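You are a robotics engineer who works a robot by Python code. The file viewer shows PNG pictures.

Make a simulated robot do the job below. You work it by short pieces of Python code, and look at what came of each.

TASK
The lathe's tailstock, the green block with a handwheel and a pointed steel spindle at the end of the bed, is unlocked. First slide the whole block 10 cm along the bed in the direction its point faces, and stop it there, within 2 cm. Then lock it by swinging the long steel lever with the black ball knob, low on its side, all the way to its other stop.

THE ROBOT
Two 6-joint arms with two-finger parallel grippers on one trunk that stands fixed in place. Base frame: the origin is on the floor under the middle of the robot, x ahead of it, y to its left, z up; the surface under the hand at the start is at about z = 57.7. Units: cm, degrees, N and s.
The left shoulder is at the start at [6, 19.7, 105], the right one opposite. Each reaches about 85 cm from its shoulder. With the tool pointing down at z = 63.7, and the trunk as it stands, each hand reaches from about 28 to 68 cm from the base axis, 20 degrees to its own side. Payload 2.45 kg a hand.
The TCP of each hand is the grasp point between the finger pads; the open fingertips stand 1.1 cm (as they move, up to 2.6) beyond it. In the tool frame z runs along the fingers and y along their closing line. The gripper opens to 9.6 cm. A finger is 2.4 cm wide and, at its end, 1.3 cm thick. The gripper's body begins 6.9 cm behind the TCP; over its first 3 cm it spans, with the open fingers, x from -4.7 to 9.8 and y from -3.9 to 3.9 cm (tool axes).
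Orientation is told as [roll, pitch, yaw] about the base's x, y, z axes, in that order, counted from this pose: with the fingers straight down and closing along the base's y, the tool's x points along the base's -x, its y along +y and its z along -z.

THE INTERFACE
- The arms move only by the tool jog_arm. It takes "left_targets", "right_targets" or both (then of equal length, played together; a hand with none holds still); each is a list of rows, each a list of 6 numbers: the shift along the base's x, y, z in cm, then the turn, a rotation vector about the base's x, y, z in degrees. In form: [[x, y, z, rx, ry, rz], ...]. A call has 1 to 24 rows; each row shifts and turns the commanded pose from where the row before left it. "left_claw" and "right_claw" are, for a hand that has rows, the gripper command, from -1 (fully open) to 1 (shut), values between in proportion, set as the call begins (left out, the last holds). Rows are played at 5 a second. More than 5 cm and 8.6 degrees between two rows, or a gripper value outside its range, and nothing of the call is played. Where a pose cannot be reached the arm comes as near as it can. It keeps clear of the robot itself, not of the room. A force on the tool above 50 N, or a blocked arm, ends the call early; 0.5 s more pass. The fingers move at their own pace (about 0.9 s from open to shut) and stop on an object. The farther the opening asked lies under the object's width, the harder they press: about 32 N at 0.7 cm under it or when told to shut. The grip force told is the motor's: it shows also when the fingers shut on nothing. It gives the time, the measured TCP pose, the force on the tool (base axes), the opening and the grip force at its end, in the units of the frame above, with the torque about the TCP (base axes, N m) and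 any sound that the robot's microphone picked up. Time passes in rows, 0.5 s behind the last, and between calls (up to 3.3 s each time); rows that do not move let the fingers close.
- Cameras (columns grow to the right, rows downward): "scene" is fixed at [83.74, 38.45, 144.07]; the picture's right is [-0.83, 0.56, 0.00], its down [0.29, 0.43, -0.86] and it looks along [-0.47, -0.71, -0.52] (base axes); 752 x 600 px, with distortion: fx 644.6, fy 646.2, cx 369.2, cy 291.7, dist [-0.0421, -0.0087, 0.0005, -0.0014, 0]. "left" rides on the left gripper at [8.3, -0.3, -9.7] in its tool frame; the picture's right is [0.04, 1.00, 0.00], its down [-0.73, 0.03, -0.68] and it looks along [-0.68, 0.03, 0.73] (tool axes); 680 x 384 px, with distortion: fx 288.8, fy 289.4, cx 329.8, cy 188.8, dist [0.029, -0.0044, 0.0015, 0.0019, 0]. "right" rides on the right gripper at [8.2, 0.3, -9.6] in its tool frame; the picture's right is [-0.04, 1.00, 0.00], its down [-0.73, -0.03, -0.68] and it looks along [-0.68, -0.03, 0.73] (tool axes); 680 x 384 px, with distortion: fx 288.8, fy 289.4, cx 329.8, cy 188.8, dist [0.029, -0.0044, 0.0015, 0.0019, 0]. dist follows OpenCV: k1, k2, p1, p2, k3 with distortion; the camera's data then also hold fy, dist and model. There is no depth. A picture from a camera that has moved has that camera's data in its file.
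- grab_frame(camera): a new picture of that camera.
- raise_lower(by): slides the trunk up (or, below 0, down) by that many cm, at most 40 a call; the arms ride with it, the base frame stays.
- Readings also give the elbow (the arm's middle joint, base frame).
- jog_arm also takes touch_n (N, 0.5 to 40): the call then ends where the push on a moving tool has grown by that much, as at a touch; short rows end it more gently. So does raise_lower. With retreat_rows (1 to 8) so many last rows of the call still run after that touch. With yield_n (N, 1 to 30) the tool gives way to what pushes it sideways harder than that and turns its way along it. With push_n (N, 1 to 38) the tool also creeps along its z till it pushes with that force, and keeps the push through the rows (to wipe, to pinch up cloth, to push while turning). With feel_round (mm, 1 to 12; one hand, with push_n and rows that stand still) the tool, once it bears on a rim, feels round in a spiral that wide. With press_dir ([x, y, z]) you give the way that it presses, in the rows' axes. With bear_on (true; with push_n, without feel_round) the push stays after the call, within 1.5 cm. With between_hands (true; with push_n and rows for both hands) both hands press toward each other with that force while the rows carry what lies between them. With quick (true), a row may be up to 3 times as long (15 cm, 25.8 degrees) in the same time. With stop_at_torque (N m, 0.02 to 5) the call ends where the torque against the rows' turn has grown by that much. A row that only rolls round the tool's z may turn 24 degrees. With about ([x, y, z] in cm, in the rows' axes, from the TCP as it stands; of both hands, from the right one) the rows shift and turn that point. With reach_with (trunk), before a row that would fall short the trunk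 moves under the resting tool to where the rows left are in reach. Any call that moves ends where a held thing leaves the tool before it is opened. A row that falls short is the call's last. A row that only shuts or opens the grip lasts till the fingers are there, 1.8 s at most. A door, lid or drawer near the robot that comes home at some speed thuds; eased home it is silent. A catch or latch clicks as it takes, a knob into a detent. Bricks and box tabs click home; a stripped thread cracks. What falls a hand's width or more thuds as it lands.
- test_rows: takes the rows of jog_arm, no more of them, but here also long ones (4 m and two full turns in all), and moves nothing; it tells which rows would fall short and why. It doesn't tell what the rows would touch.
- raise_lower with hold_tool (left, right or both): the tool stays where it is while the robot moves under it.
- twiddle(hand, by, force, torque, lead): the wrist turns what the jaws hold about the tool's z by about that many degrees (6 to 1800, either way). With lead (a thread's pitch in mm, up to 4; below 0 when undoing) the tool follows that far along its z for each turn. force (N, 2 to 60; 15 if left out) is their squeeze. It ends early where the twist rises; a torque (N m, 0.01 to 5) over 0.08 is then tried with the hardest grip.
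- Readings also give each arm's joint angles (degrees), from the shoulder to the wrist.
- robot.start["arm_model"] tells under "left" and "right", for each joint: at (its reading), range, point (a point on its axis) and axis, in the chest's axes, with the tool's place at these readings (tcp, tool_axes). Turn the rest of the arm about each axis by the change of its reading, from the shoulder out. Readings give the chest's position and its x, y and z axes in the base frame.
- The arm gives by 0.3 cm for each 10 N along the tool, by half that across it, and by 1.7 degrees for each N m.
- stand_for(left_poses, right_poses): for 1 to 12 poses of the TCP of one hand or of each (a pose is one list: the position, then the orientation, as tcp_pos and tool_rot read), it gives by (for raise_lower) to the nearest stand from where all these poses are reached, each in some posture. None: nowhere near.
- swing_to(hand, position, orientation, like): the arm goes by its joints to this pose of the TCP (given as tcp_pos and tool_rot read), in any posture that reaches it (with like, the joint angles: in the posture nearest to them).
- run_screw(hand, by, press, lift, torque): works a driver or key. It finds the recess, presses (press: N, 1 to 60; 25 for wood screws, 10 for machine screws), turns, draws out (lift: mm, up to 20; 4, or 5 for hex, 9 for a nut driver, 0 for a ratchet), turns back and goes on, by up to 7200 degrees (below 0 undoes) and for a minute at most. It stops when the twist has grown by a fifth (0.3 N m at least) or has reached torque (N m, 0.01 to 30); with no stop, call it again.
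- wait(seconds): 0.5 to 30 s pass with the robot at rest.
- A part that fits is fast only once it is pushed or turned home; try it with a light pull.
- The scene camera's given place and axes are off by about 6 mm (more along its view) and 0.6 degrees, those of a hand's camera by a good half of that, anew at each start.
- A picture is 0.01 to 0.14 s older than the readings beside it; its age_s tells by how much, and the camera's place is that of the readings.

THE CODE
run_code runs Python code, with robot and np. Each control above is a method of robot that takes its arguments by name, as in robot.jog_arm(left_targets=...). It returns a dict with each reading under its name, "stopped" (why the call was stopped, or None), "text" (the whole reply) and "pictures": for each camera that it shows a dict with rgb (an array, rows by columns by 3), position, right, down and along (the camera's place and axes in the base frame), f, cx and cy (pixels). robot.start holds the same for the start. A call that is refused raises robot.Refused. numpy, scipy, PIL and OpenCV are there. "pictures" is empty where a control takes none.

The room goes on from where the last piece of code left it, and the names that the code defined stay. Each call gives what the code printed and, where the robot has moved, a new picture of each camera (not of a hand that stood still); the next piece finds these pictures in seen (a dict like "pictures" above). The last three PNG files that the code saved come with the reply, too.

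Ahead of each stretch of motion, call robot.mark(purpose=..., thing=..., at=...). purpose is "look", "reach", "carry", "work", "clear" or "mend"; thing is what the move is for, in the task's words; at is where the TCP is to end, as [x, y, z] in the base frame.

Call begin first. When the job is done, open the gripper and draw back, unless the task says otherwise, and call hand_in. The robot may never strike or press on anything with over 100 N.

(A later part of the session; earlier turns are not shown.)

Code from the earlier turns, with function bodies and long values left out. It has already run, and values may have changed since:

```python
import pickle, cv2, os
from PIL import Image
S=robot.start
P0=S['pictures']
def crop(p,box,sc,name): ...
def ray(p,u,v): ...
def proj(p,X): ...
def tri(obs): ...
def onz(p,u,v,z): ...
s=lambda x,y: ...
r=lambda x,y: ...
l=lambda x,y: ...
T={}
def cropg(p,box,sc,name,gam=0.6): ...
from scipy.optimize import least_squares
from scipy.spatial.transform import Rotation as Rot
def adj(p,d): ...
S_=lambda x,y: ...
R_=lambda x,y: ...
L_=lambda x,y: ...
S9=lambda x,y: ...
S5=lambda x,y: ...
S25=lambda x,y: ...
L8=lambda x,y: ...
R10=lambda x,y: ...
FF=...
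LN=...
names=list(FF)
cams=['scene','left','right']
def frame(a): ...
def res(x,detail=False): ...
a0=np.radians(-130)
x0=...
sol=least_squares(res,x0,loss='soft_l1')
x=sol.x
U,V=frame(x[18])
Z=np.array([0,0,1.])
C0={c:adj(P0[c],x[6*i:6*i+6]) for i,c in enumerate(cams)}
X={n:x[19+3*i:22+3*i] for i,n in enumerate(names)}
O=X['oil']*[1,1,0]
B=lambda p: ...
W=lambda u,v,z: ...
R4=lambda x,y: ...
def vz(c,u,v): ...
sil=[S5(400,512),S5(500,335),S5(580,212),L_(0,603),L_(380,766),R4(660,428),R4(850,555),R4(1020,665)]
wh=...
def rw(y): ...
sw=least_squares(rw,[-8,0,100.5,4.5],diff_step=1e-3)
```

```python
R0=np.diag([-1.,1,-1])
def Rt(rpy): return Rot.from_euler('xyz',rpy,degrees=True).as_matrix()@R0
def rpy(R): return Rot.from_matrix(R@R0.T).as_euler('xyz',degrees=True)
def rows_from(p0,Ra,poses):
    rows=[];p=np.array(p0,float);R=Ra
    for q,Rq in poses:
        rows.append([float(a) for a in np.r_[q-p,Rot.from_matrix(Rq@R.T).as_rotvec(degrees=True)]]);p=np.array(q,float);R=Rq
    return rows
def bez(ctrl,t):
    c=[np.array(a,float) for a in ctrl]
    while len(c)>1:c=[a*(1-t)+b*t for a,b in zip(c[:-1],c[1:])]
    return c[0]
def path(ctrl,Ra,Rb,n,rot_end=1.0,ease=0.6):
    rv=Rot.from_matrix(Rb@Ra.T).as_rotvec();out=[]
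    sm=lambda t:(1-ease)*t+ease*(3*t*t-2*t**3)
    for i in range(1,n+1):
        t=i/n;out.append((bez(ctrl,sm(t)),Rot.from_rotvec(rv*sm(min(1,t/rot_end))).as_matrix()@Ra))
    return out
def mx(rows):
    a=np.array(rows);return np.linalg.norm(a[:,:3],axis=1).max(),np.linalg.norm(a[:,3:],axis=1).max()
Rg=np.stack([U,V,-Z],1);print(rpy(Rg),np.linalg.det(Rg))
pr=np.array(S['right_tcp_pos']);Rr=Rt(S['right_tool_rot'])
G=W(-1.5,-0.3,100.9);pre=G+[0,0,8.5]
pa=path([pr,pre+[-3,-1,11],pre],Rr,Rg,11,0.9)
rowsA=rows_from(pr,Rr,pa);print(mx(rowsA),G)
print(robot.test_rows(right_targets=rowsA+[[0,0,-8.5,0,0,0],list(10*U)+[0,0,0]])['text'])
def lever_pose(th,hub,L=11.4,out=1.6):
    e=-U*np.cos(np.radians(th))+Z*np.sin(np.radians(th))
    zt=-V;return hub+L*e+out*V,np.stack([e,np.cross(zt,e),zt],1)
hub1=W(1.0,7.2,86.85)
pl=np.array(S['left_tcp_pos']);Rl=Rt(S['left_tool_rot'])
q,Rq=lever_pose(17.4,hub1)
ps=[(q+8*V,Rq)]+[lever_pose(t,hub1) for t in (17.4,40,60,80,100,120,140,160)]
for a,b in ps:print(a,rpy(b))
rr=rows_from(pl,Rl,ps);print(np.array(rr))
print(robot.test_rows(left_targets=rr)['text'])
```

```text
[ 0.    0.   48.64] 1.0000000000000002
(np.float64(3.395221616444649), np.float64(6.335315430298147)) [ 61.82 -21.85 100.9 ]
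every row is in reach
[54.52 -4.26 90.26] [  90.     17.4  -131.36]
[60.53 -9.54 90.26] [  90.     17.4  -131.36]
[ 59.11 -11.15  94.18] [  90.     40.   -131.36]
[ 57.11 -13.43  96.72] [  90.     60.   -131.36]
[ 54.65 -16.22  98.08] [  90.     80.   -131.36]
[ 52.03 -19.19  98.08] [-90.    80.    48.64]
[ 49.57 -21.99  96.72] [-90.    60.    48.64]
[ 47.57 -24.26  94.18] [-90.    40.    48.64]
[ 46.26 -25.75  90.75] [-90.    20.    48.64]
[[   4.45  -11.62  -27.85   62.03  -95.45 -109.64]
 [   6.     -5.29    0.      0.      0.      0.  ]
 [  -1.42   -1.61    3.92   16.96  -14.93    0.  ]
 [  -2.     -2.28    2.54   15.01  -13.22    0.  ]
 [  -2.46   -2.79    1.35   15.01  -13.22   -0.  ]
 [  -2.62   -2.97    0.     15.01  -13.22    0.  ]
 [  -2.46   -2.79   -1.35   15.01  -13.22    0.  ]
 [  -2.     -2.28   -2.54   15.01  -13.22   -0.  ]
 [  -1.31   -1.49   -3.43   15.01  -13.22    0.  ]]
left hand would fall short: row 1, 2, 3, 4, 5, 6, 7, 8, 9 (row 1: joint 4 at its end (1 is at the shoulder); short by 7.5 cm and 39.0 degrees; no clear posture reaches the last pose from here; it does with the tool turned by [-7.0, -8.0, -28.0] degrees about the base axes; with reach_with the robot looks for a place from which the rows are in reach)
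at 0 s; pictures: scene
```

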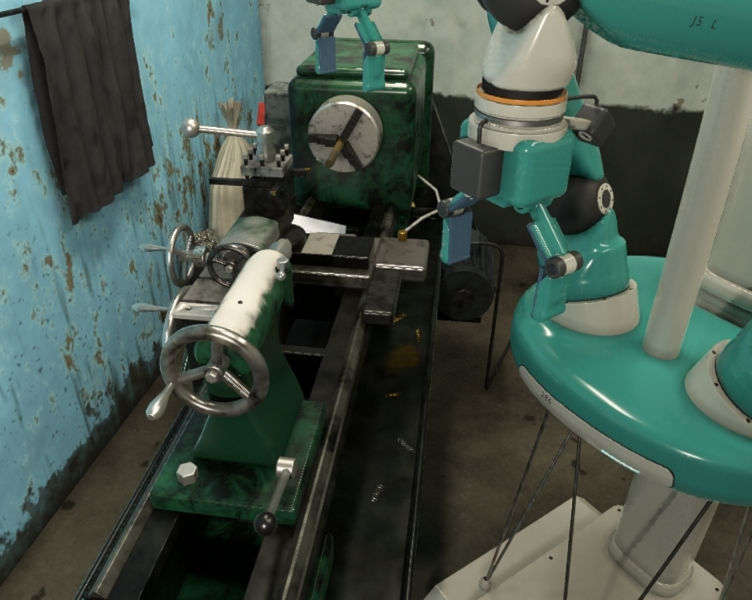

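```python
AM=S['arm_model']
def fk(hand,q,chest):
    m=AM[hand];R=np.eye(3);t=np.zeros(3);pts=[]
    for i in range(7):
        a=np.array(m['axis'][i],float);p=np.array(m['point'][i],float)
        pts.append(R@p+t+chest)
        if np.linalg.norm(a)<.5:continue
        Ri=Rot.from_rotvec(a/np.linalg.norm(a)*np.radians(q[i]-m['at'][i])).as_matrix()
        t=t+R@(p-Ri@p);R=R@Ri
    return R@np.array(m['tcp'])+t+chest,R@np.array(m['tool_axes']).T,np.array(pts)
idx=[0,1,3,4,5,6]
def ik(hand,p,R,q0,chest):
    rg=np.array(AM[hand]['range'])[idx]
    def f(y):
        q=np.zeros(7);q[idx]=y;a,b,_=fk(hand,q,chest)
        return np.r_[a-p,Rot.from_matrix(b@R.T).as_rotvec(degrees=True)*.4]
    so=least_squares(f,np.clip(np.array(q0)[idx],rg[:,0]+.1,rg[:,1]-.1),bounds=(rg[:,0],rg[:,1]))
    q=np.zeros(7);q[idx]=so.x;return q,np.linalg.norm(so.fun)
ch=np.array(S['chest position'])
def lever_pose(th,hub,L=11.4,out=1.6,tilt=0):
    e=-U*np.cos(np.radians(th))+Z*np.sin(np.radians(th))
    zt=-V;R=np.stack([-e,np.cross(zt,-e),zt],1)
    R=Rot.from_rotvec(U*np.radians(tilt)*np.sign(np.cross(U,-V)@(-Z))).as_matrix()@R
    return hub+L*e-out*R[:,2],R
for tilt in (0,20,35):
    print('tilt',tilt)
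    q0,Rq=lever_pose(17.4,hub1,tilt=tilt)
    prel=q0-7*Rq[:,2]
    ps=path([pl,prel+[-2,4,8],prel],Rl,Rq,8)+[lever_pose(t,hub1,tilt=tilt) for t in (17.4,40,60,80,100,120,140,160)]
    q=S['left_joint angles']
    for a,b in ps:
        q,e=ik('left',a,b,q,ch);pts=fk('left',q,ch)[2];print(a,q.round(0),round(e,2),'elbow',pts[3].round(0),'wrist',pts[5].round(0))
    print(robot.test_rows(left_targets=rows_from(pl,Rl,ps))['text'])
```

```text
tilt 0
[ 50.55   6.13 115.17] [-27.  29.   0.  70. -15.  84.  30.] 0.0 elbow [ 23.  21. 134.] wrist [ 49.   8. 137.]
[ 51.27   4.31 110.86] [-24.  25.   0.  86. -10.  62.  31.] 0.0 elbow [ 22.  23. 135.] wrist [ 47.  10. 132.]
[ 52.11   2.23 105.99] [-21.  23.   0. 102.  -3.  36.  28.] 0.0 elbow [ 21.  24. 135.] wrist [ 45.  11. 125.]
[ 52.97   0.15 101.22] [-17.  26.   0. 115.  46.  11. -19.] 0.0 elbow [ 23.  25. 134.] wrist [ 43.  12. 117.]
[53.78 -1.7  97.07] [ -13.   34.    0.  124.  140.   27. -113.] 0.0 elbow [ 27.  24. 131.] wrist [ 41.  13. 108.]
[54.45 -3.21 93.8 ] [ -10.   46.    0.  126.  148.   52. -123.] 0.0 elbow [ 32.  23. 126.] wrist [ 40.  12. 100.]
[54.96 -4.29 91.54] [  -8.   57.    0.  124.  149.   71. -125.] 0.0 elbow [ 36.  21. 121.] wrist [39. 11. 94.]
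[55.27 -4.92 90.26] [  -8.   64.    0.  120.  148.   81. -125.] 0.0 elbow [ 37.  20. 117.] wrist [39. 10. 90.]
[60.53 -9.54 90.26] [ -13.   68.    0.  106.  153.   72. -120.] 0.0 elbow [ 38.  16. 116.] wrist [44.  5. 90.]
[ 59.11 -11.15  94.18] [ -18.   63.    0.  110.  157.   71. -143.] 0.0 elbow [ 36.  15. 120.] wrist [42.  3. 94.]
[ 57.11 -13.43  96.72] [ -23.   60.    0.  114.  163.   71. -163.] 0.0 elbow [ 34.  13. 122.] wrist [40.  1. 97.]
[ 54.65 -16.22  98.08] [ -25.   57.    0.  113.  159.   66. -172.] 4.27 elbow [ 33.  13. 124.] wrist [41.  0. 99.]
[ 52.03 -19.19  98.08] [ -25.   54.    0.  106.  141.   48. -172.] 10.42 elbow [ 32.  14. 125.] wrist [ 44.   0. 103.]
[ 49.57 -21.99  96.72] [ -29.   52.    0.   98.  122.   30. -172.] 14.71 elbow [ 31.  13. 126.] wrist [ 46.  -3. 108.]
[ 47.57 -24.26  94.18] [ -37.   54.    0.   91.  106.   11. -172.] 17.38 elbow [ 29.   9. 127.] wrist [ 45.  -9. 111.]
[ 46.26 -25.75  90.75] [-46.  76.   0. 110.   6. -83. -85.] 0.0 elbow [ 29.  -1. 118.] wrist [ 30. -11.  91.]
left hand would fall short: row 5, 6, 12, 13, 14, 15, 16 (row 5: the arm can't take that pose from this posture; short by 4.2 cm and 14.0 degrees; no clear posture reaches the last pose from here; it does with the tool turned by [-7.0, -8.0, -28.0] degrees about the base axes; with reach_with the robot looks for a place from which the rows are in reach)
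tilt 20
[ 50.61   6.08 115.6 ] [-27.  31.   0.  67. -15.  87.  30.] 0.0 elbow [ 24.  20. 134.] wrist [ 49.   8. 138.]
[ 51.4    4.19 111.89] [-26.  28.   0.  80. -12.  69.  34.] 0.0 elbow [ 23.  22. 134.] wrist [ 48.   8. 133.]
[ 52.33   2.03 107.65] [-23.  26.   0.  93.  -8.  48.  35.] 0.0 elbow [ 22.  23. 134.] wrist [ 47.   9. 128.]
[ 53.26  -0.11 103.43] [-21.  27.   0. 105.  -1.  25.  32.] 0.0 elbow [ 23.  23. 134.] wrist [ 45.  10. 122.]
[54.12 -2.01 99.67] [-19.  30.   0. 114.  73.   6. -39.] 0.0 elbow [ 25.  23. 133.] wrist [ 43.  10. 115.]
[54.83 -3.54 96.63] [ -17.   37.    0.  120.  152.   22. -116.] 0.0 elbow [ 28.  22. 131.] wrist [ 42.  10. 109.]
[55.35 -4.63 94.46] [ -16.   43.    0.  123.  158.   39. -121.] 0.0 elbow [ 31.  21. 128.] wrist [ 41.   9. 104.]
[55.66 -5.26 93.2 ] [ -15.   48.    0.  123.  159.   49. -121.] 0.0 elbow [ 32.  20. 126.] wrist [ 40.   9. 101.]
[60.6  -9.61 90.81] [ -18.   57.    0.  108.  160.   44. -119.] 0.0 elbow [ 35.  16. 122.] wrist [45.  4. 98.]
[ 59.18 -11.22  94.73] [ -22.   52.    0.  110.  164.   41. -142.] 0.19 elbow [ 33.  16. 125.] wrist [ 44.   3. 102.]
[ 57.18 -13.49  97.27] [ -25.   49.    0.  112.  164.   39. -160.] 1.23 elbow [ 31.  15. 127.] wrist [ 43.   1. 105.]
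[ 54.72 -16.29  98.62] [ -29.   48.    0.  111.  162.   35. -172.] 3.21 elbow [ 30.  14. 128.] wrist [ 42.  -0. 107.]
[ 52.1  -19.26  98.62] [ -31.   47.    0.  105.  144.   22. -172.] 6.9 elbow [ 29.  14. 129.] wrist [ 43.  -2. 110.]
[ 49.64 -22.05  97.27] [ -36.   49.    0.   99.  127.   10. -172.] 9.32 elbow [ 28.  11. 129.] wrist [ 43.  -7. 112.]
[ 47.64 -24.33  94.73] [-47.  58.   0. 114.  15. -50. -70.] 0.0 elbow [ 27.   4. 126.] wrist [ 32. -11. 102.]
[ 46.33 -25.81  91.3 ] [-48.  64.   0. 112.  16. -54. -89.] 0.0 elbow [ 27.   1. 124.] wrist [ 31. -12.  99.]
left hand would fall short: row 5, 6, 7, 8, 11, 12, 13, 14, 15, 16 (row 5: the arm can't take that pose from this posture; short by 0.6 cm and 2.0 degrees; no clear posture reaches the last pose from here; it does with the tool turned by [-14.0, -1.0, -26.0] degrees about the base axes; with reach_with the robot looks for a place from which the rows are in reach)
tilt 35
[ 50.72   5.98 115.89] [-28.  32.   0.  65. -16.  89.  30.] 0.0 elbow [ 24.  20. 133.] wrist [ 50.   7. 138.]
[ 51.67   3.95 112.59] [-27.  30.   0.  75. -13.  75.  35.] 0.0 elbow [ 24.  21. 134.] wrist [ 49.   7. 134.]
[ 52.77   1.65 108.77] [-25.  29.   0.  85. -11.  58.  39.] 0.0 elbow [ 24.  21. 134.] wrist [ 48.   7. 130.]
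[ 53.85  -0.62 104.92] [-24.  30.   0.  95.  -9.  39.  42.] 0.0 elbow [ 24.  22. 134.] wrist [ 47.   7. 125.]
[ 54.81  -2.61 101.43] [-23.  32.   0. 104.  -6.  20.  43.] 0.0 elbow [ 25.  21. 133.] wrist [ 46.   7. 119.]
[55.58 -4.2  98.55] [-22.  35.   0. 110.  24.   3.  17.] 0.0 elbow [ 26.  21. 132.] wrist [ 45.   7. 114.]
[56.12 -5.31 96.44] [-21.  39.   0. 114. -16. -12.  60.] 0.0 elbow [ 28.  20. 130.] wrist [ 43.   6. 110.]
[56.44 -5.95 95.19] [-21.  41.   0. 115. -12. -21.  58.] 0.0 elbow [ 29.  19. 129.] wrist [ 43.   6. 108.]
[60.74 -9.73 91.18] [-21.  53.   0. 102. -12. -19.  58.] 0.0 elbow [ 33.  16. 125.] wrist [ 47.   2. 104.]
[ 59.33 -11.34  95.1 ] [-25.  48.   0. 104.  -4. -16.  31.] 0.0 elbow [ 31.  15. 127.] wrist [ 46.   1. 108.]
[ 57.32 -13.62  97.64] [-30.  46.   0. 105.   9. -14.   2.] 0.0 elbow [ 29.  14. 129.] wrist [ 44.  -2. 110.]
[ 54.86 -16.41  98.99] [-35.  45.   0. 106.  22. -15. -28.] 0.0 elbow [ 27.  13. 130.] wrist [ 41.  -4. 112.]
[ 52.25 -19.39  98.99] [-40.  46.   0. 107.  31. -18. -52.] 0.0 elbow [ 26.  11. 130.] wrist [ 39.  -7. 112.]
[ 49.79 -22.18  97.64] [-45.  49.   0. 107.  35. -22. -72.] 0.0 elbow [ 26.   8. 130.] wrist [ 36. -10. 110.]
[ 47.79 -24.45  95.1 ] [-48.  53.   0. 107.  35. -26. -88.] 0.0 elbow [ 25.   5. 129.] wrist [ 34. -12. 108.]
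[ 46.48 -25.94  91.67] [ -49.   59.    0.  106.   32.  -30. -103.] 0.0 elbow [ 26.   3. 127.] wrist [ 33. -14. 104.]
left hand would fall short: row 7, 8, 9, 10, 11, 12, 13, 14, 15, 16 (row 7: the arm can't take that pose from this posture; short by 2.3 cm and 7.0 degrees; no clear posture reaches the last pose from here; it does with the tool turned by [-19.0, 3.0, -23.0] degrees about the base axes; with reach_with the robot looks for a place from which the rows are in reach)
at 0 s; pictures: scene
```

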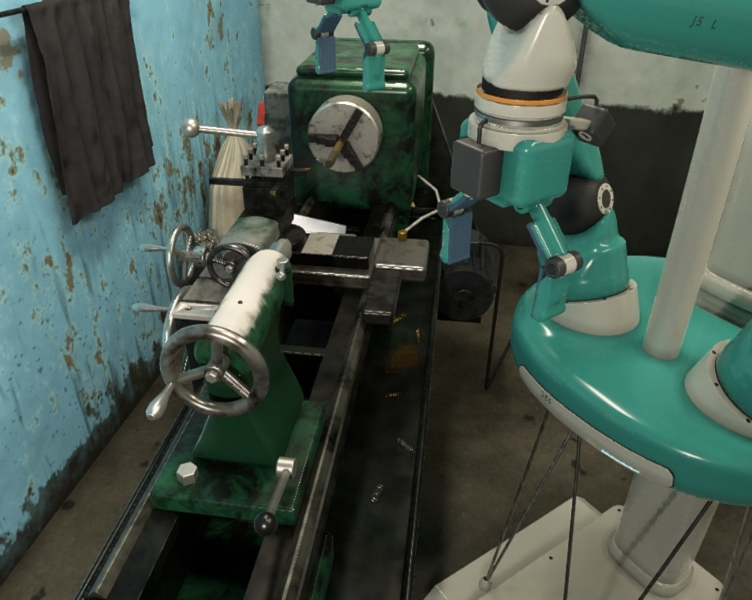

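```python
ql0=np.array(S['left_joint angles'])
for tilt in (0,10):
    q0,Rq=lever_pose(17.4,hub1,tilt=tilt)
    prel=q0-7*Rq[:,2]
    qg,e=ik('left',prel,Rq,[-8,64,0,120,-32,-81,55],ch);print(qg,e)
    ps=[fk('left',ql0+(qg-ql0)*t,ch)[:2] for t in np.linspace(0,1,15)[1:]]
    for a,b in ps:print(a,B(a),b[:,2])
    q=qg
    p2=[lever_pose(t,hub1,tilt=tilt) for t in (17.4,40,60,80,100,120,140)]
    for a,b in p2:
        q,e=ik('left',a,b,q,ch);pts=fk('left',q,ch)[2];print(a,q.round(0),round(e,2),'elbow',pts[3].round(0),'wrist',pts[5].round(0))
    rl=rows_from(pl,Rl,ps+p2)
    rr=rows_from(pr,Rr,[(pre,Rg),(G,Rg),(G+10*U,Rg)]);rr+= [[0]*6]*(len(rl)-3)
    print(robot.test_rows(left_targets=rl,right_targets=rr)['text'])
```

```text
[ -7.5   64.24   0.   120.45 -31.6  -80.87  54.78] 2.2819882043339593e-12
[ 53.87   5.84 114.41] [-17.03  23.96 114.41] [ 0.1  -0.03 -0.99]
[ 57.23   4.31 110.51] [-18.1   20.43 110.51] [ 0.2  -0.08 -0.98]
[ 60.05   2.82 106.77] [-18.84  17.33 106.77] [ 0.29 -0.12 -0.95]
[ 62.28   1.34 103.26] [-19.2   14.68 103.26] [ 0.37 -0.18 -0.91]
[ 63.89  -0.12 100.03] [-19.17  12.5  100.03] [ 0.44 -0.24 -0.86]
[64.88 -1.55 97.12] [-18.75  10.82  97.12] [ 0.5  -0.31 -0.81]
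[65.25 -2.91 94.6 ] [-17.98   9.64  94.6 ] [ 0.55 -0.39 -0.74]
[65.03 -4.14 92.51] [-16.91   8.99  92.51] [ 0.6  -0.46 -0.66]
[64.28 -5.18 90.9 ] [-15.63   8.87  90.9 ] [ 0.63 -0.53 -0.57]
[63.06 -5.96 89.79] [-14.24   9.27  89.79] [ 0.66 -0.59 -0.47]
[61.46 -6.39 89.2 ] [-12.86  10.18  89.2 ] [ 0.68 -0.64 -0.36]
[59.57 -6.41 89.11] [-11.6   11.59  89.11] [ 0.71 -0.67 -0.24]
[57.48 -5.93 89.48] [-10.58  13.47  89.48] [ 0.73 -0.68 -0.12]
[55.27 -4.92 90.26] [-9.88 15.8  90.26] [ 0.75 -0.66  0.  ]
[60.53 -9.54 90.26] [-13.  68.   0. 106. -27. -72.  60.] 0.0 elbow [ 38.  16. 116.] wrist [44.  5. 90.]
[ 59.11 -11.15  94.18] [-18.  63.   0. 111. -23. -71.  37.] 0.0 elbow [ 36.  15. 120.] wrist [42.  3. 94.]
[ 57.11 -13.43  96.72] [-23.  60.   0. 114. -17. -71.  17.] 0.0 elbow [ 34.  13. 122.] wrist [40.  1. 97.]
[ 54.65 -16.22  98.08] [-29.  59.   0. 116. -11. -72.  -4.] 0.0 elbow [ 33.  11. 123.] wrist [38. -2. 98.]
[ 52.03 -19.19  98.08] [-35.  60.   0. 117.  -5. -74. -25.] 0.0 elbow [ 31.   8. 124.] wrist [35. -5. 98.]
[ 49.57 -21.99  96.72] [-40.  64.   0. 116.   0. -77. -45.] 0.0 elbow [ 30.   5. 123.] wrist [33. -7. 97.]
[ 47.57 -24.26  94.18] [-44.  70.   0. 114.   4. -80. -65.] 0.0 elbow [ 30.   1. 121.] wrist [ 31. -10.  94.]
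left hand would fall short: row 20, 21 (row 20: the arm would meet the robot's body; short by 3.9 cm and 19.0 degrees; no clear posture reaches the last pose from here; it does with the tool turned by [15.0, 17.0, -19.0] degrees about the base axes; with reach_with the robot looks for a place from which the rows are in reach)
[-11.01  55.55   0.   123.6  -25.89 -66.48  56.83] 9.820321525905343e-12
[ 53.27   5.89 114.83] [-16.67  24.45 114.83] [ 0.09 -0.04 -1.  ]
[ 56.09   4.4  111.32] [-17.41  21.35 111.32] [ 0.17 -0.08 -0.98]
[ 58.45   2.94 107.96] [-17.88  18.61 107.96] [ 0.25 -0.12 -0.96]
[ 60.34   1.52 104.8 ] [-18.06  16.25 104.8 ] [ 0.33 -0.18 -0.93]
[ 61.74   0.14 101.87] [-17.95  14.29 101.87] [ 0.39 -0.24 -0.89]
[62.63 -1.17 99.22] [-17.55  12.75  99.22] [ 0.45 -0.3  -0.84]
[63.04 -2.4  96.89] [-16.9   11.64  96.89] [ 0.5  -0.36 -0.78]
[62.98 -3.51 94.91] [-16.03  10.95  94.91] [ 0.55 -0.43 -0.72]
[62.48 -4.45 93.33] [-15.    10.7   93.33] [ 0.59 -0.49 -0.64]
[61.6  -5.17 92.17] [-13.87  10.88  92.17] [ 0.63 -0.54 -0.56]
[60.39 -5.64 91.44] [-12.72  11.48  91.44] [ 0.66 -0.59 -0.47]
[58.91 -5.79 91.13] [-11.62  12.49  91.13] [ 0.68 -0.62 -0.38]
[57.21 -5.6  91.25] [-10.65  13.9   91.25] [ 0.71 -0.65 -0.28]
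[55.37 -5.   91.75] [-9.88 15.67 91.75] [ 0.74 -0.65 -0.17]
[60.55 -9.56 90.54] [-15.  62.   0. 108. -24. -58.  61.] 0.0 elbow [ 36.  16. 120.] wrist [44.  5. 94.]
[ 59.13 -11.17  94.46] [-20.  57.   0. 112. -19. -57.  38.] 0.0 elbow [ 34.  15. 123.] wrist [43.  3. 98.]
[ 57.12 -13.45  97.  ] [-25.  54.   0. 115. -13. -56.  17.] 0.0 elbow [ 32.  14. 125.] wrist [ 41.   1. 101.]
[ 54.67 -16.24  98.35] [-31.  53.   0. 116.  -7. -57.  -5.] 0.0 elbow [ 31.  12. 126.] wrist [ 38.  -2. 102.]
[ 52.05 -19.21  98.35] [-37.  54.   0. 117.  -0. -59. -26.] 0.0 elbow [ 30.   9. 127.] wrist [ 36.  -5. 102.]
[ 49.59 -22.    97.  ] [-42.  58.   0. 117.   5. -62. -47.] 0.0 elbow [ 29.   6. 126.] wrist [ 33.  -8. 101.]
[ 47.59 -24.28  94.46] [-45.  63.   0. 115.   9. -66. -66.] 0.0 elbow [ 28.   3. 124.] wrist [ 31. -10.  98.]
left hand would fall short: row 20, 21 (row 20: the arm would meet the robot's body; short by 3.5 cm and 17.0 degrees; no clear posture reaches the last pose from here; it does with the tool turned by [13.0, 19.0, -19.0] degrees about the base axes; with reach_with the robot looks for a place from which the rows are in reach)
at 0 s; pictures: scene
```

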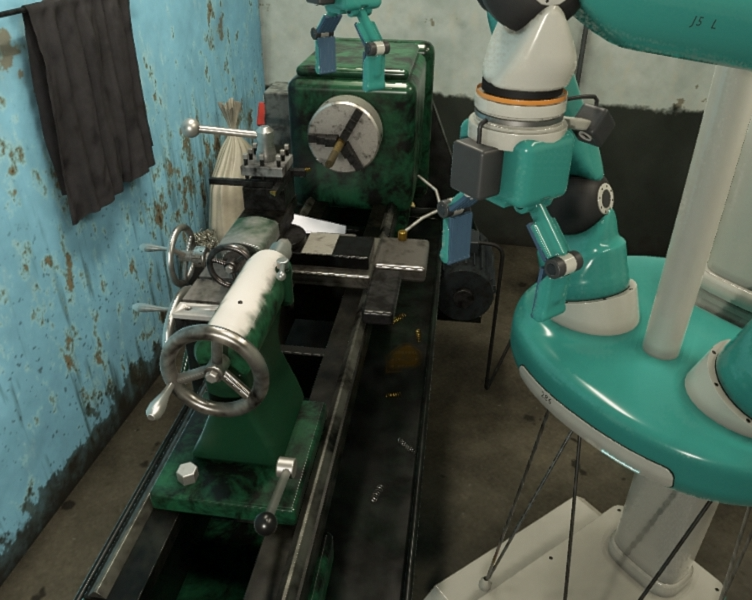

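```python
robot.mark(purpose="reach",thing="tailstock",at=[float(a) for a in G])
r1=robot.jog_arm(right_targets=rowsA,right_claw=-1)
print(r1['text'])
P1=r1['pictures']
```

```text
clock: 3.5
left_tcp_pos: [50.09, 7.38, 118.07]
left_tool_rot: [0.0, 0.1, 0.0]
left_wrist_force: [1.2, -0.7, -0.1]
left_ft_torque: [0.01, 0.03, -0.01]
left_grip_width: 9.59
left_finger_force: 0.1
left_joint angles: [-28.3, 33.4, 0.0, 57.5, -17.8, 98.5, 27.1]
left_elbow: [24.62, 18.82, 133.19]
right_tcp_pos: [61.53, -21.97, 109.44]
right_tool_rot: [0.3, -0.2, 48.5]
right_wrist_force: [-0.7, 0.2, -0.3]
right_ft_torque: [0.01, 0.01, -0.01]
right_grip_width: 9.6
right_finger_force: 0.2
right_joint angles: [-7.2, 51.1, 0.0, 30.5, -19.9, 100.4, -44.6]
right_elbow: [33.99, -22.5, 123.37]
right joints allow a turn about the tool's z of: [210.0, -120.0]
trunk travel left (down, up): [-52.5, 6.5]
chest position: [0.09, -0.01, 104.92]
chest axes: [[1.0, 0.0, -0.0008], [0.0, 1.0, 0.0], [0.0008, 0.0, 1.0]]
at 3 s; pictures: scene, right
```

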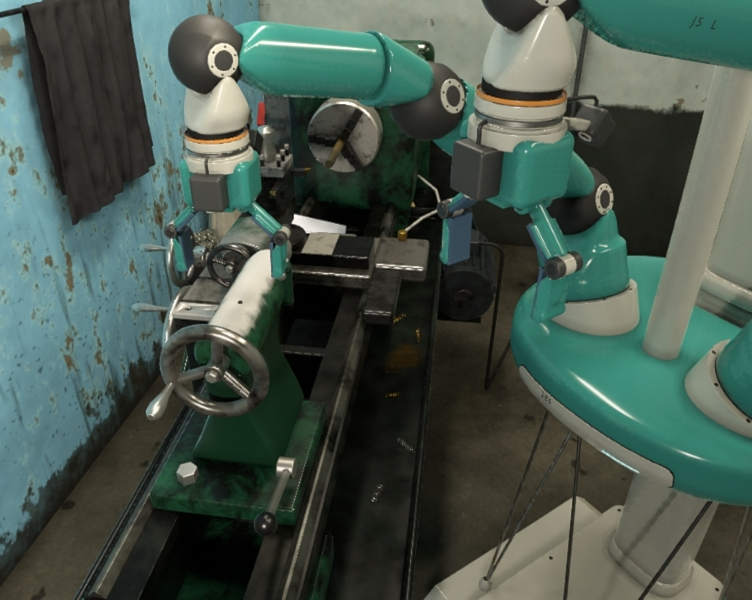

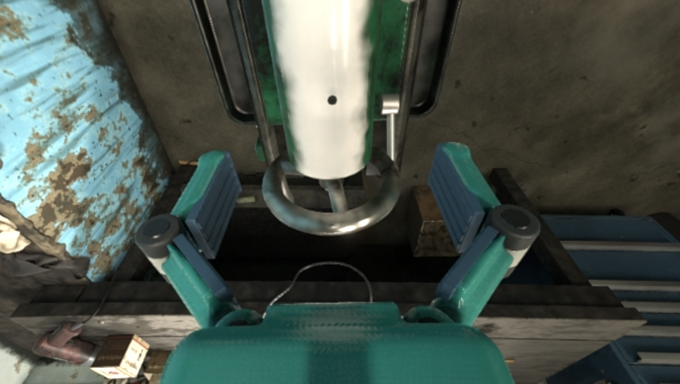

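```python
def corr(p,c):
    if c=='scene': return adj(p,x[0:6])
    i=cams.index(c);d=x[6*i:6*i+6]
    M0=np.stack([P0[c][k] for k in('right','down','along')],1);M=np.stack([p[k] for k in('right','down','along')],1)
    Q=M@M0.T
    return adj(p,np.r_[Q@d[:3],Q@d[3:]])
c1=corr(P1['right'],'right')
for n in ('oil','hub','smallball','ball'):print(n,proj(c1,X[n]),proj(P1['right'],X[n]))
def overlay(p,pts,box,sc,name,gam=0.7):
    a=(255*(p['rgb']/255.)**gam).astype(np.uint8)
    im=Image.fromarray(a).crop(box);im=np.array(im.resize((int(im.width*sc),int(im.height*sc)),Image.BICUBIC))
    for u,v in proj(p,pts):
        cv2.circle(im,(int((u+.5-box[0])*sc),int((v+.5-box[1])*sc)),2,(255,0,0),-1)
    Image.fromarray(im).save(name)
th=np.linspace(0,2*np.pi,40)
pts=[W(u,-0.3+3.33*np.cos(t),100.35+3.33*np.sin(t)) for u in(-6.3,2) for t in th]+[W(-9,-0.37+5.34*np.cos(t),100.26+5.34*np.sin(t)) for t in th]+[X[n] for n in names]
overlay(c1,pts,(200,0,480,260),4,'a.png')
print(B(np.array(r1['right_tcp_pos'])))
```

```text
Traceback (most recent call last):
  File "code10", line 8, in <module>
    c1=corr(P1['right'],'right')
            ~~^^^^^^^^^
KeyError: 'right'
at 3 s; pictures: none, as the robot has not moved
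```

```python
P1=dict(seen);print(P1.keys())
c1=corr(P1['right'],'right')
for n in ('oil','hub','smallball','ball'):print(n,proj(c1,X[n]),proj(P1['right'],X[n]))
def overlay(p,pts,box,sc,name,gam=0.7):
    a=(255*(p['rgb']/255.)**gam).astype(np.uint8)
    im=Image.fromarray(a).crop(box);im=np.array(im.resize((int(im.width*sc),int(im.height*sc)),Image.BICUBIC))
    for u,v in proj(p,pts):
        cv2.circle(im,(int((u+.5-box[0])*sc),int((v+.5-box[1])*sc)),2,(255,0,0),-1)
    Image.fromarray(im).save(name)
th=np.linspace(0,2*np.pi,40)
pts=[W(u,-0.3+3.33*np.cos(t),100.35+3.33*np.sin(t)) for u in(-6.3,2) for t in th]+[W(-9,-0.37+5.34*np.cos(t),100.26+5.34*np.sin(t)) for t in th]+[X[n] for n in names]
overlay(c1,pts,(200,0,480,260),4,'a.png')
print(B(np.array(r1['right_tcp_pos'])))
```

```text
dict_keys(['scene', 'right', 'left'])
oil [[331.75  97.  ]] [[333.04  92.82]]
hub [[388.65 102.66]] [[389.86 100.34]]
smallball [[415.96 -23.95]] [[418.85 -31.55]]
ball [[389.75 189.06]] [[390.86 187.37]]
[ -1.21  -0.16 109.44]
at 3 s; pictures: a.png
```

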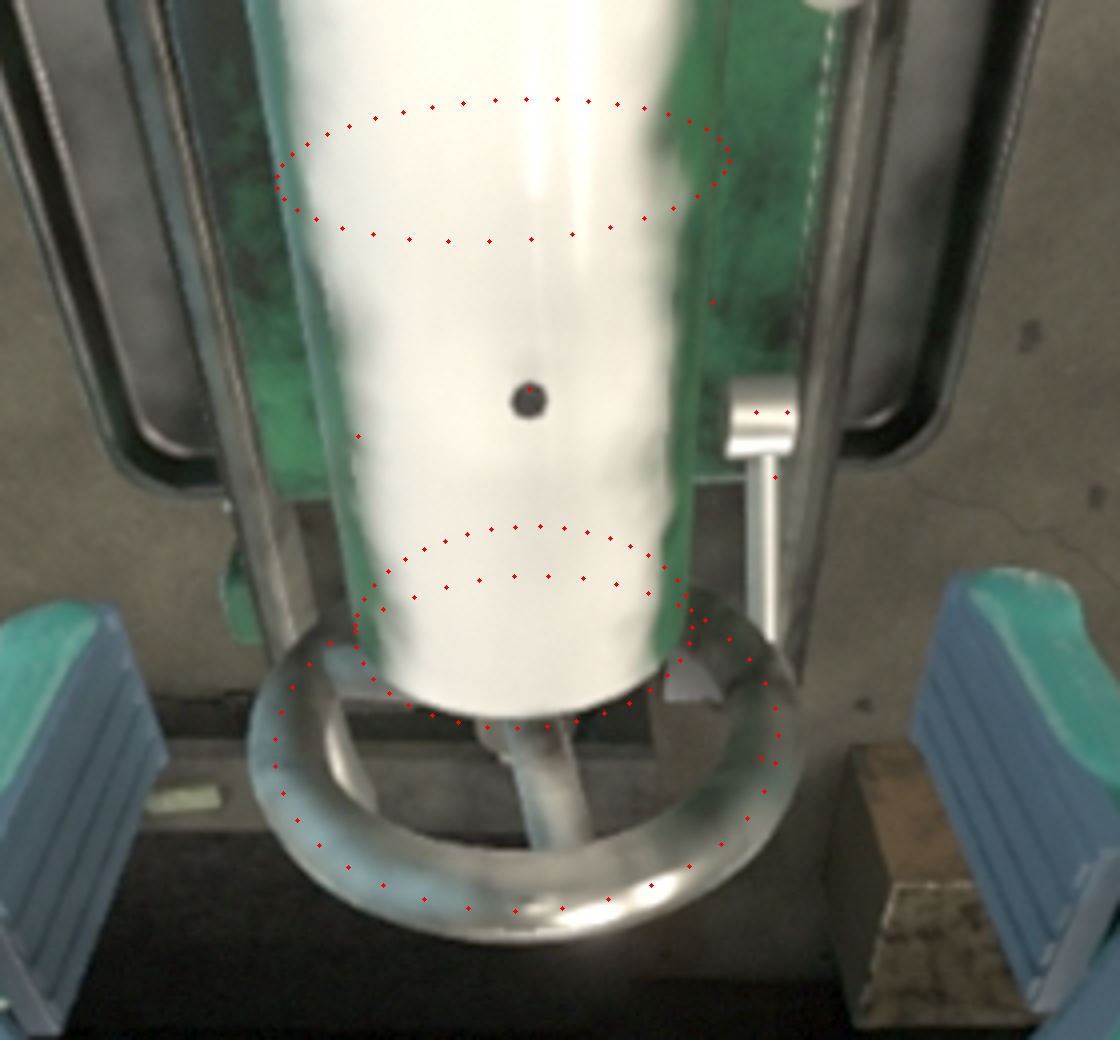

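```python
def show(r,h):
    p=np.array(r[h+'_tcp_pos']);f=np.array(r[h+'_wrist_force'])
    print(h,'t',r['clock'],'pos',p,'bed',B(p),'rot',r[h+'_tool_rot'],'F(bed)',np.array([f@U,f@V,f[2]]),'T',r[h+'_ft_torque'],'w',r[h+'_grip_width'],r[h+'_finger_force'],'stopped',r['stopped'])
d=np.array([0,0,-8.5])-0.08*V
rows=[[float(a) for a in d*w]+[0,0,0] for w in (0.14,0.24,0.26,0.22,0.14)]
r2=robot.jog_arm(right_targets=rows);show(r2,'right')
if r2['stopped'] is None and np.linalg.norm(r2['right_wrist_force'])<5:
    r3=robot.jog_arm(right_targets=[[0]*6],right_claw=1);show(r3,'right');print(r3['text'])
```

```text
right t 5.0 pos [ 61.73 -21.99 100.98] bed [ -1.33  -0.33 100.98] rot [0.3, -0.2, 48.5] F(bed) [ 0.76  0.26 -0.4 ] T [0.01, 0.0, 0.02] w 9.6 0.0 stopped None
right t 6.2 pos [ 61.95 -22.13 101.15] bed [ -1.37  -0.59 101.15] rot [0.0, -0.3, 48.5] F(bed) [-0.91 -5.73  2.2 ] T [0.11, 0.14, 0.12] w 6.77 31.5 stopped None
clock: 6.2
left_tcp_pos: [50.13, 7.31, 118.14]
left_tool_rot: [0.0, 0.1, 0.0]
left_wrist_force: [-0.1, -0.5, -0.4]
left_mean force: [0.07, -0.07, -0.01]
left_ft_torque: [0.0, -0.04, 0.01]
left_grip_width: 9.59
left_finger_force: 0.1
left_joint angles: [-28.3, 33.4, 0.0, 57.5, -17.8, 98.5, 27.1]
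left_elbow: [24.62, 18.82, 133.19]
right_tcp_pos: [61.95, -22.13, 101.15]
right_tool_rot: [0.0, -0.3, 48.5]
right_wrist_force: [4.9, -3.1, 2.2]
right_mean force: [2.73, -2.2, 1.21]
right_ft_torque: [0.11, 0.14, 0.12]
right_grip_width: 6.77
right_finger_force: 31.5
right_joint angles: [-4.1, 47.8, 0.0, 52.8, -20.1, 81.2, -40.9]
right_elbow: [33.22, -24.48, 124.4]
right joints allow a turn about the tool's z of: [210.0, -130.0]
trunk travel left (down, up): [-52.5, 6.5]
chest position: [0.21, 0.05, 104.94]
chest axes: [[1.0, 0.0, -0.0012], [0.0, 1.0, 0.0003], [0.0012, -0.0003, 1.0]]
at 6 s; pictures: scene, right
```

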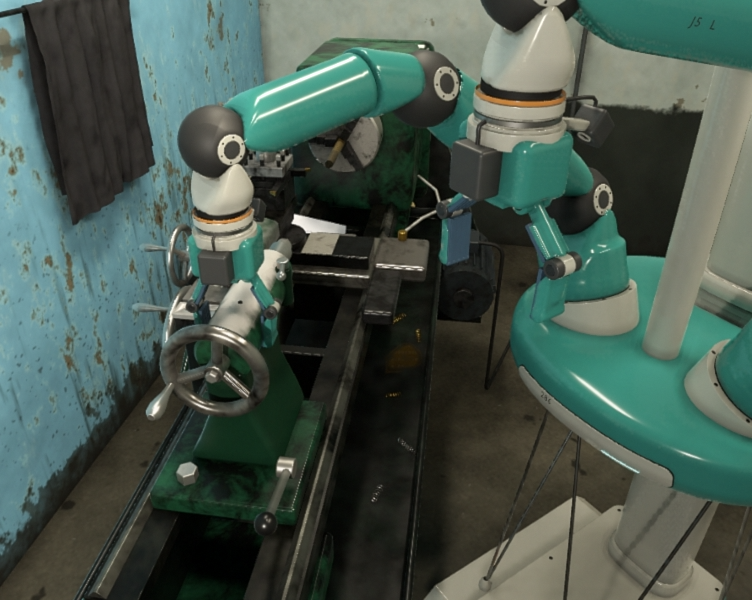

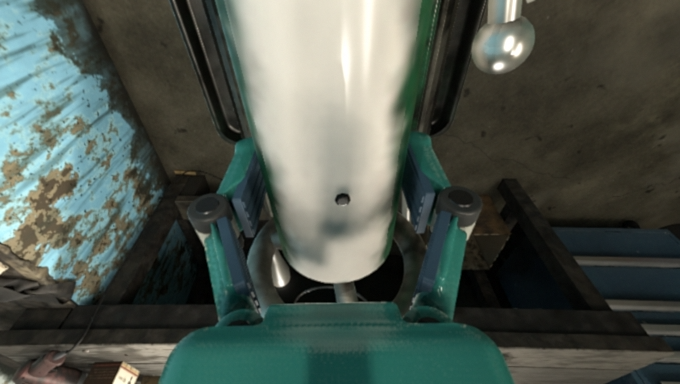

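```python
P3=dict(seen)
robot.mark(purpose="work",thing="tailstock",at=[float(a) for a in np.array(r3['right_tcp_pos'])+10*U])
w=np.array([.3,.6,.8,1,1,1,1,1,1,1,1,.8,.6,.3]);w/=w.sum()
rows=[[float(a) for a in U*10.2*k+(-0.06*V if i<2 else 0)]+[0,0,0] for i,k in enumerate(w)]
r4=robot.jog_arm(right_targets=rows);show(r4,'right');print(r4['text'])
```

```text
right t 9.4 pos [ 55.8  -28.8  100.94] bed [  7.7   -0.38 100.94] rot [-0.2, -1.0, 48.5] F(bed) [-20.85   0.37   0.3 ] T [0.41, -0.18, -0.05] w 6.77 31.7 stopped None
clock: 9.4
left_tcp_pos: [50.22, 7.54, 117.91]
left_tool_rot: [0.0, 0.1, 0.0]
left_wrist_force: [-0.1, -0.4, 0.0]
left_ft_torque: [0.04, -0.02, -0.03]
left_grip_width: 9.59
left_finger_force: 0.0
left_joint angles: [-28.3, 33.4, 0.0, 57.4, -17.8, 98.6, 27.1]
left_elbow: [24.62, 18.82, 133.19]
right_tcp_pos: [55.8, -28.8, 100.94]
right_tool_rot: [-0.2, -1.0, 48.5]
right_wrist_force: [13.5, 15.9, 0.3]
right_ft_torque: [0.41, -0.18, -0.05]
right_grip_width: 6.77
right_finger_force: 31.7
right_joint angles: [3.2, 32.9, 0.0, 75.4, -20.5, 70.8, -45.3]
right_elbow: [27.31, -29.8, 129.24]
right joints allow a turn about the tool's z of: [210.0, -120.0]
trunk travel left (down, up): [-52.5, 6.5]
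chest position: [0.19, 0.05, 104.87]
chest axes: [[1.0, 0.0001, -0.0024], [-0.0001, 1.0, -0.0014], [0.0024, 0.0014, 1.0]]
at 9 s; pictures: scene, right
```

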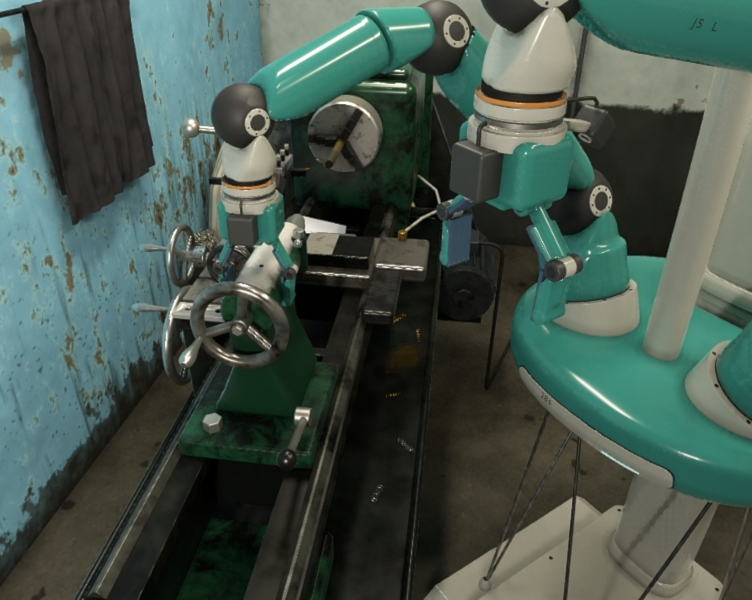

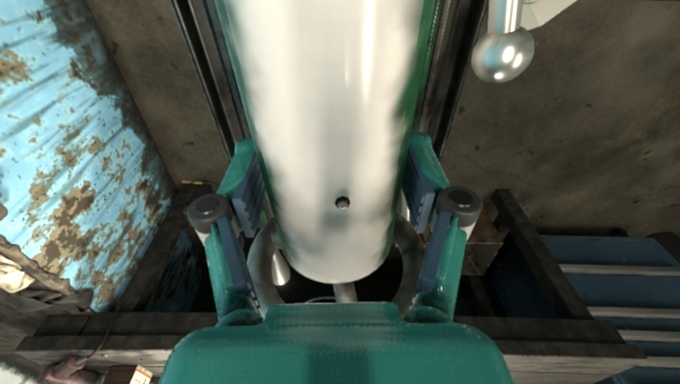

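```python
P4=dict(seen)
def travel(pic,names_=('hex','hub','ball','baseRearNear'),guess=9):
    cs=C0['scene'];out={}
    g0=cv2.cvtColor(P0['scene']['rgb'],cv2.COLOR_RGB2GRAY).astype(np.float32);g1=cv2.cvtColor(pic['rgb'],cv2.COLOR_RGB2GRAY).astype(np.float32)
    for n in names_:
        rt,dn=cs['right'],cs['down']
        gr=np.array([X[n]+a*rt+b*dn for a in np.linspace(-1.5,1.5,25) for b in np.linspace(-1.5,1.5,25)])
        def samp(g,Pn):
            uv=proj(cs,Pn).astype(np.float32);v=cv2.remap(g,uv[:,0:1].copy(),uv[:,1:2].copy(),cv2.INTER_LINEAR).ravel();v=v-v.mean();return v/np.linalg.norm(v)
        a=samp(g0,gr)
        best=max((float(a@samp(g1,gr+du*U+dv*V)),du,dv) for du in np.arange(guess-2.5,guess+2.5,.05) for dv in np.arange(-.4,.41,.05))
        out[n]=np.round(best,2)
    return out
print(travel(P4['scene']))
overlay(corr(P4['scene'],'scene'),[X[n]+9*U for n in names],(160,200,380,490),4,'a.png')
```

```text
{'hex': array([0.98, 8.85, 0.05]), 'hub': array([0.99, 8.95, 0.05]), 'ball': array([0.87, 8.95, 0.05]), 'baseRearNear': array([0.94, 8.9 , 0.05])}
at 9 s; pictures: a.png
```

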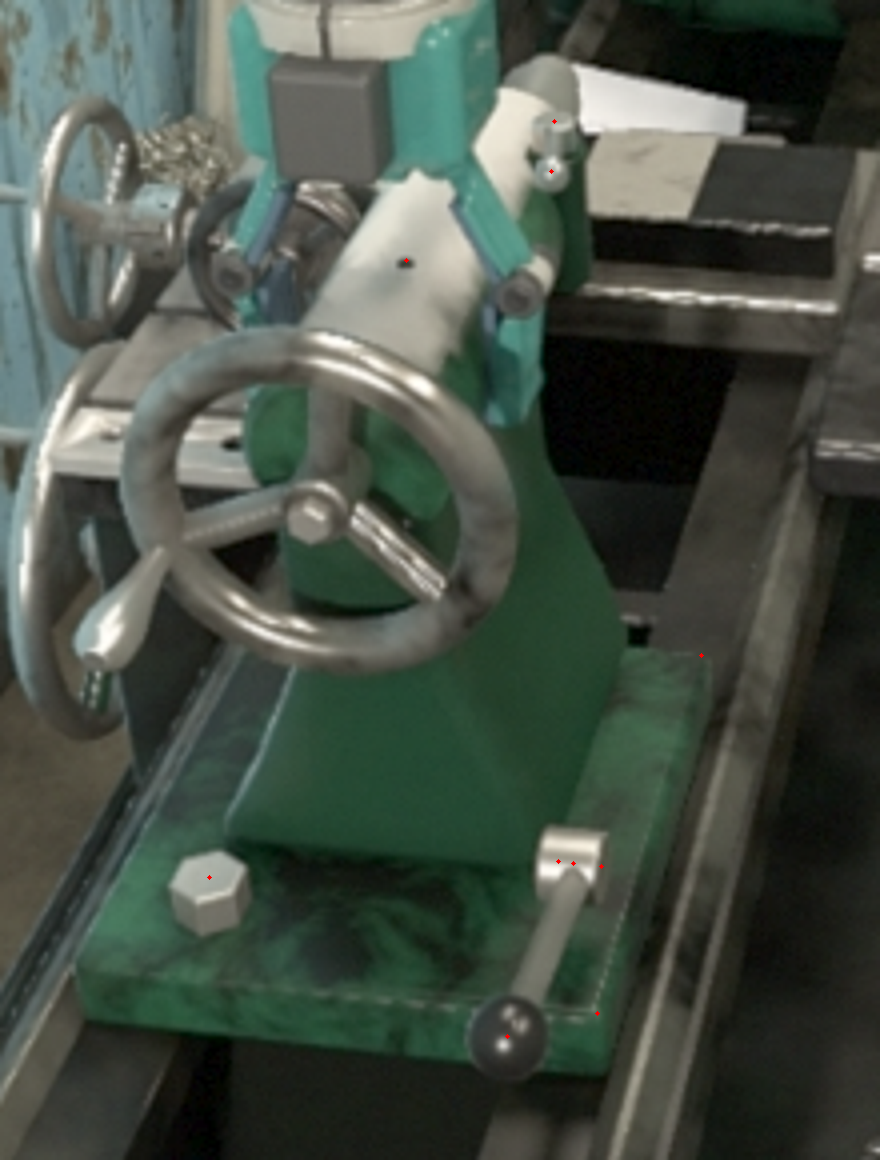

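```python
r5=robot.jog_arm(right_targets=[[float(a) for a in U*k]+[0,0,0] for k in (0.4,0.4,0.3)]);show(r5,'right')
print(travel(robot.grab_frame(camera='scene')['pictures']['scene'],guess=10))
```

```text
right t 10.4 pos [ 55.13 -29.71 100.98] bed [  8.82  -0.48 100.98] rot [-0.1, -0.9, 48.5] F(bed) [-20.54  -1.24  -1.2 ] T [0.18, -0.31, -0.05] w 6.77 31.8 stopped None
{'hex': array([0.99, 9.9 , 0.05]), 'hub': array([0.99, 9.95, 0.05]), 'ball': array([0.82, 9.95, 0.05]), 'baseRearNear': array([0.94, 9.8 , 0.05])}
at 10 s; pictures: scene, right
```

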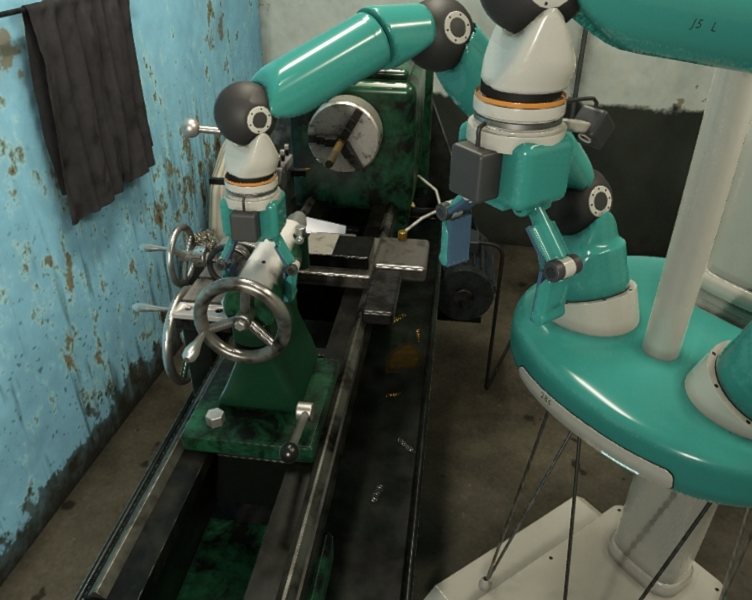

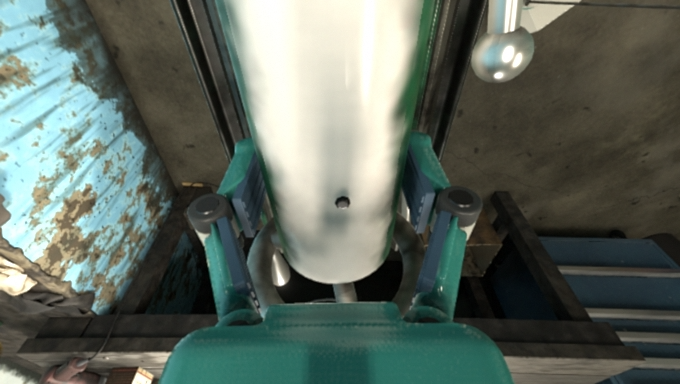

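```python
du=9.95
ball=X['ball']+du*U+0.0*V
hubc=X['hub']+du*U;hubc=hubc+V*((ball-hubc)@V)
L=np.linalg.norm(ball-hubc);th0=np.degrees(np.arcsin((ball-hubc)[2]/L));print(B(ball),B(hubc),L,th0)
q0,Rq=lever_pose(th0,hubc,L,1.55)
prel=q0+5*V
qg,e=ik('left',prel,Rq,[-8,64,0,120,-32,-81,55],ch);print(qg,e)
n=18;ps=[];q=ql0.copy()
sm=lambda t:0.4*t+0.6*(3*t*t-2*t**3)
for i in range(1,n+1):
    t=sm(i/n);tgt=bez([pl,(pl+prel)/2+3*V-2*U-3*Z,prel],t)
    qq=ql0+(qg-ql0)*t
    def f(y):
        q_=qq.copy();q_[[0,1,3]]=y;return fk('left',q_,ch)[0]-tgt
    qq[[0,1,3]]=least_squares(f,qq[[0,1,3]]).x
    a,b,pts=fk('left',qq,ch);b=Rot.from_matrix(b).as_matrix();ps.append((a,b));print(B(a),qq.round(0),B(a+b@[9.8,0,-9]))
ps[-1]=(prel,Rq)
rowsL=rows_from(pl,Rl,ps);print(mx(rowsL))
rest=rows_from(prel,Rq,[lever_pose(t,hubc,L,1.55) for t in (th0,50,80,100,110)])
print(robot.test_rows(left_targets=rowsL+rest)['text'])
```

```text
[-9.91  7.34 90.27] [ 0.97  7.34 86.85] 11.401689578193535 17.425691826085576
[ -9.1   65.17   0.   116.67 -30.28 -78.46  56.33] 3.3236161795490425e-14
[-15.6   27.6  117.18] [-28.  32.   0.  62. -18.  94.  28.] [ -9.02  35.2  125.89]
[-15.52  27.28 115.93] [-28.  30.   0.  69. -19.  87.  29.] [ -8.79  35.28 124.16]
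[-15.41  26.86 114.42] [-28.  27.   0.  76. -19.  79.  30.] [ -8.53  35.37 122.  ]
[-15.26  26.35 112.7 ] [-27.  25.   0.  83. -20.  69.  32.] [ -8.25  35.4  119.49]
[-15.06  25.74 110.82] [-27.  23.   0.  91. -21.  59.  34.] [ -7.95  35.33 116.7 ]
[-14.82  25.03 108.83] [-26.  21.   0.  98. -21.  47.  36.] [ -7.64  35.1  113.74]
[-14.52  24.22 106.79] [-24.  21.   0. 105. -22.  35.  38.] [ -7.29  34.69 110.68]
[-14.18  23.33 104.72] [-22.  21.   0. 111. -23.  23.  40.] [ -6.89  34.07 107.64]
[-13.78  22.35 102.69] [-20.  23.   0. 116. -24.  10.  42.] [ -6.41  33.25 104.69]
[-13.35  21.32 100.71] [-18.  25.   0. 120. -25.  -3.  44.] [ -5.85  32.25 101.88]
[-12.88  20.24  98.83] [-16.  29.   0. 123. -26. -15.  46.] [-5.22 31.11 99.27]
[-12.39  19.15  97.08] [-14.  34.   0. 125. -27. -27.  48.] [-4.51 29.86 96.88]
[-11.9   18.06  95.47] [-12.  40.   0. 125. -27. -39.  50.] [-3.76 28.56 94.71]
[-11.41  17.01  94.02] [-11.  45.   0. 125. -28. -49.  52.] [-2.99 27.23 92.76]
[-10.95  16.03  92.77] [-10.  51.   0. 123. -29. -59.  53.] [-2.25 25.95 91.03]
[-10.53  15.16  91.71] [ -9.  57.   0. 121. -29. -67.  54.] [-1.57 24.75 89.53]
[-10.18  14.43  90.87] [ -9.  61.   0. 119. -30. -74.  56.] [-1.   23.71 88.28]
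[-9.91 13.89 90.27] [ -9.  65.   0. 117. -30. -78.  56.] [-0.56 22.89 87.33]
(np.float64(2.29037108710111), np.float64(7.117468441324007))
left hand would fall short: row 23 (row 23: the arm would meet the robot's body; short by 1.7 cm and 9.0 degrees; the last pose is in reach with the trunk moved by -15.0 cm; with reach_with the robot looks for a place from which the rows are in reach)
at 10 s; pictures: scene
```

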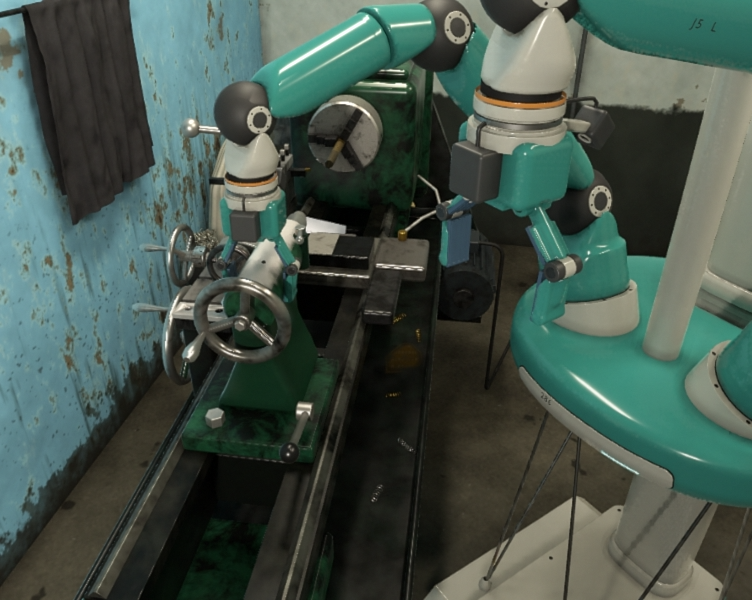

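```python
robot.mark(purpose="reach",thing="long steel lever with the black ball knob",at=[float(a) for a in q0])
rowsR=[[float(a) for a in -0.3*U]+[0,0,0]]*3+[[0]*6]*(len(rowsL)-3)
r6=robot.jog_arm(left_targets=rowsL,right_targets=rowsR,left_claw=0.0)
show(r6,'left');show(r6,'right');print(r6['text']);print(prel,rpy(Rq))
```

```text
left t 14.4 pos [56.68 -5.97 90.22] bed [-10.02  14.05  90.22] rot [-90.0, -17.6, 48.9] F(bed) [ 0.24 -0.48 -1.1 ] T [-0.01, -0.03, -0.03] w 4.83 0.0 stopped None
right t 14.4 pos [ 55.13 -29.71 100.98] bed [  8.82  -0.48 100.98] rot [0.0, -0.1, 48.6] F(bed) [-3.77  1.32 -0.4 ] T [-0.15, -0.25, -0.07] w 6.77 31.5 stopped None
clock: 14.4
left_tcp_pos: [56.68, -5.97, 90.22]
left_tool_rot: [-90.0, -17.6, 48.9]
left_wrist_force: [0.2, -0.5, -1.1]
left_ft_torque: [-0.01, -0.03, -0.03]
left_grip_width: 4.83
left_finger_force: 0.0
left_joint angles: [-9.1, 64.9, 0.0, 117.3, -30.1, -78.9, 55.9]
left_elbow: [37.37, 18.64, 117.41]
right_tcp_pos: [55.13, -29.71, 100.98]
right_tool_rot: [0.0, -0.1, 48.6]
right_wrist_force: [1.5, 3.7, -0.4]
right_ft_torque: [-0.15, -0.25, -0.07]
right_grip_width: 6.77
right_finger_force: 31.5
right_joint angles: [3.7, 32.5, 0.0, 75.9, -21.0, 71.5, -45.6]
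right_elbow: [26.89, -29.76, 129.13]
left joints allow a turn about the tool's z of: [220.0, -110.0]
right joints allow a turn about the tool's z of: [210.0, -120.0]
trunk travel left (down, up): [-52.5, 6.5]
chest position: [0.14, -0.07, 104.88]
chest axes: [[1.0, 0.0, -0.0012], [0.0, 1.0, -0.0002], [0.0012, 0.0002, 1.0]]
[56.73 -6.15 90.27] [-90.   -17.43  48.64]
at 14 s; pictures: scene, left
```

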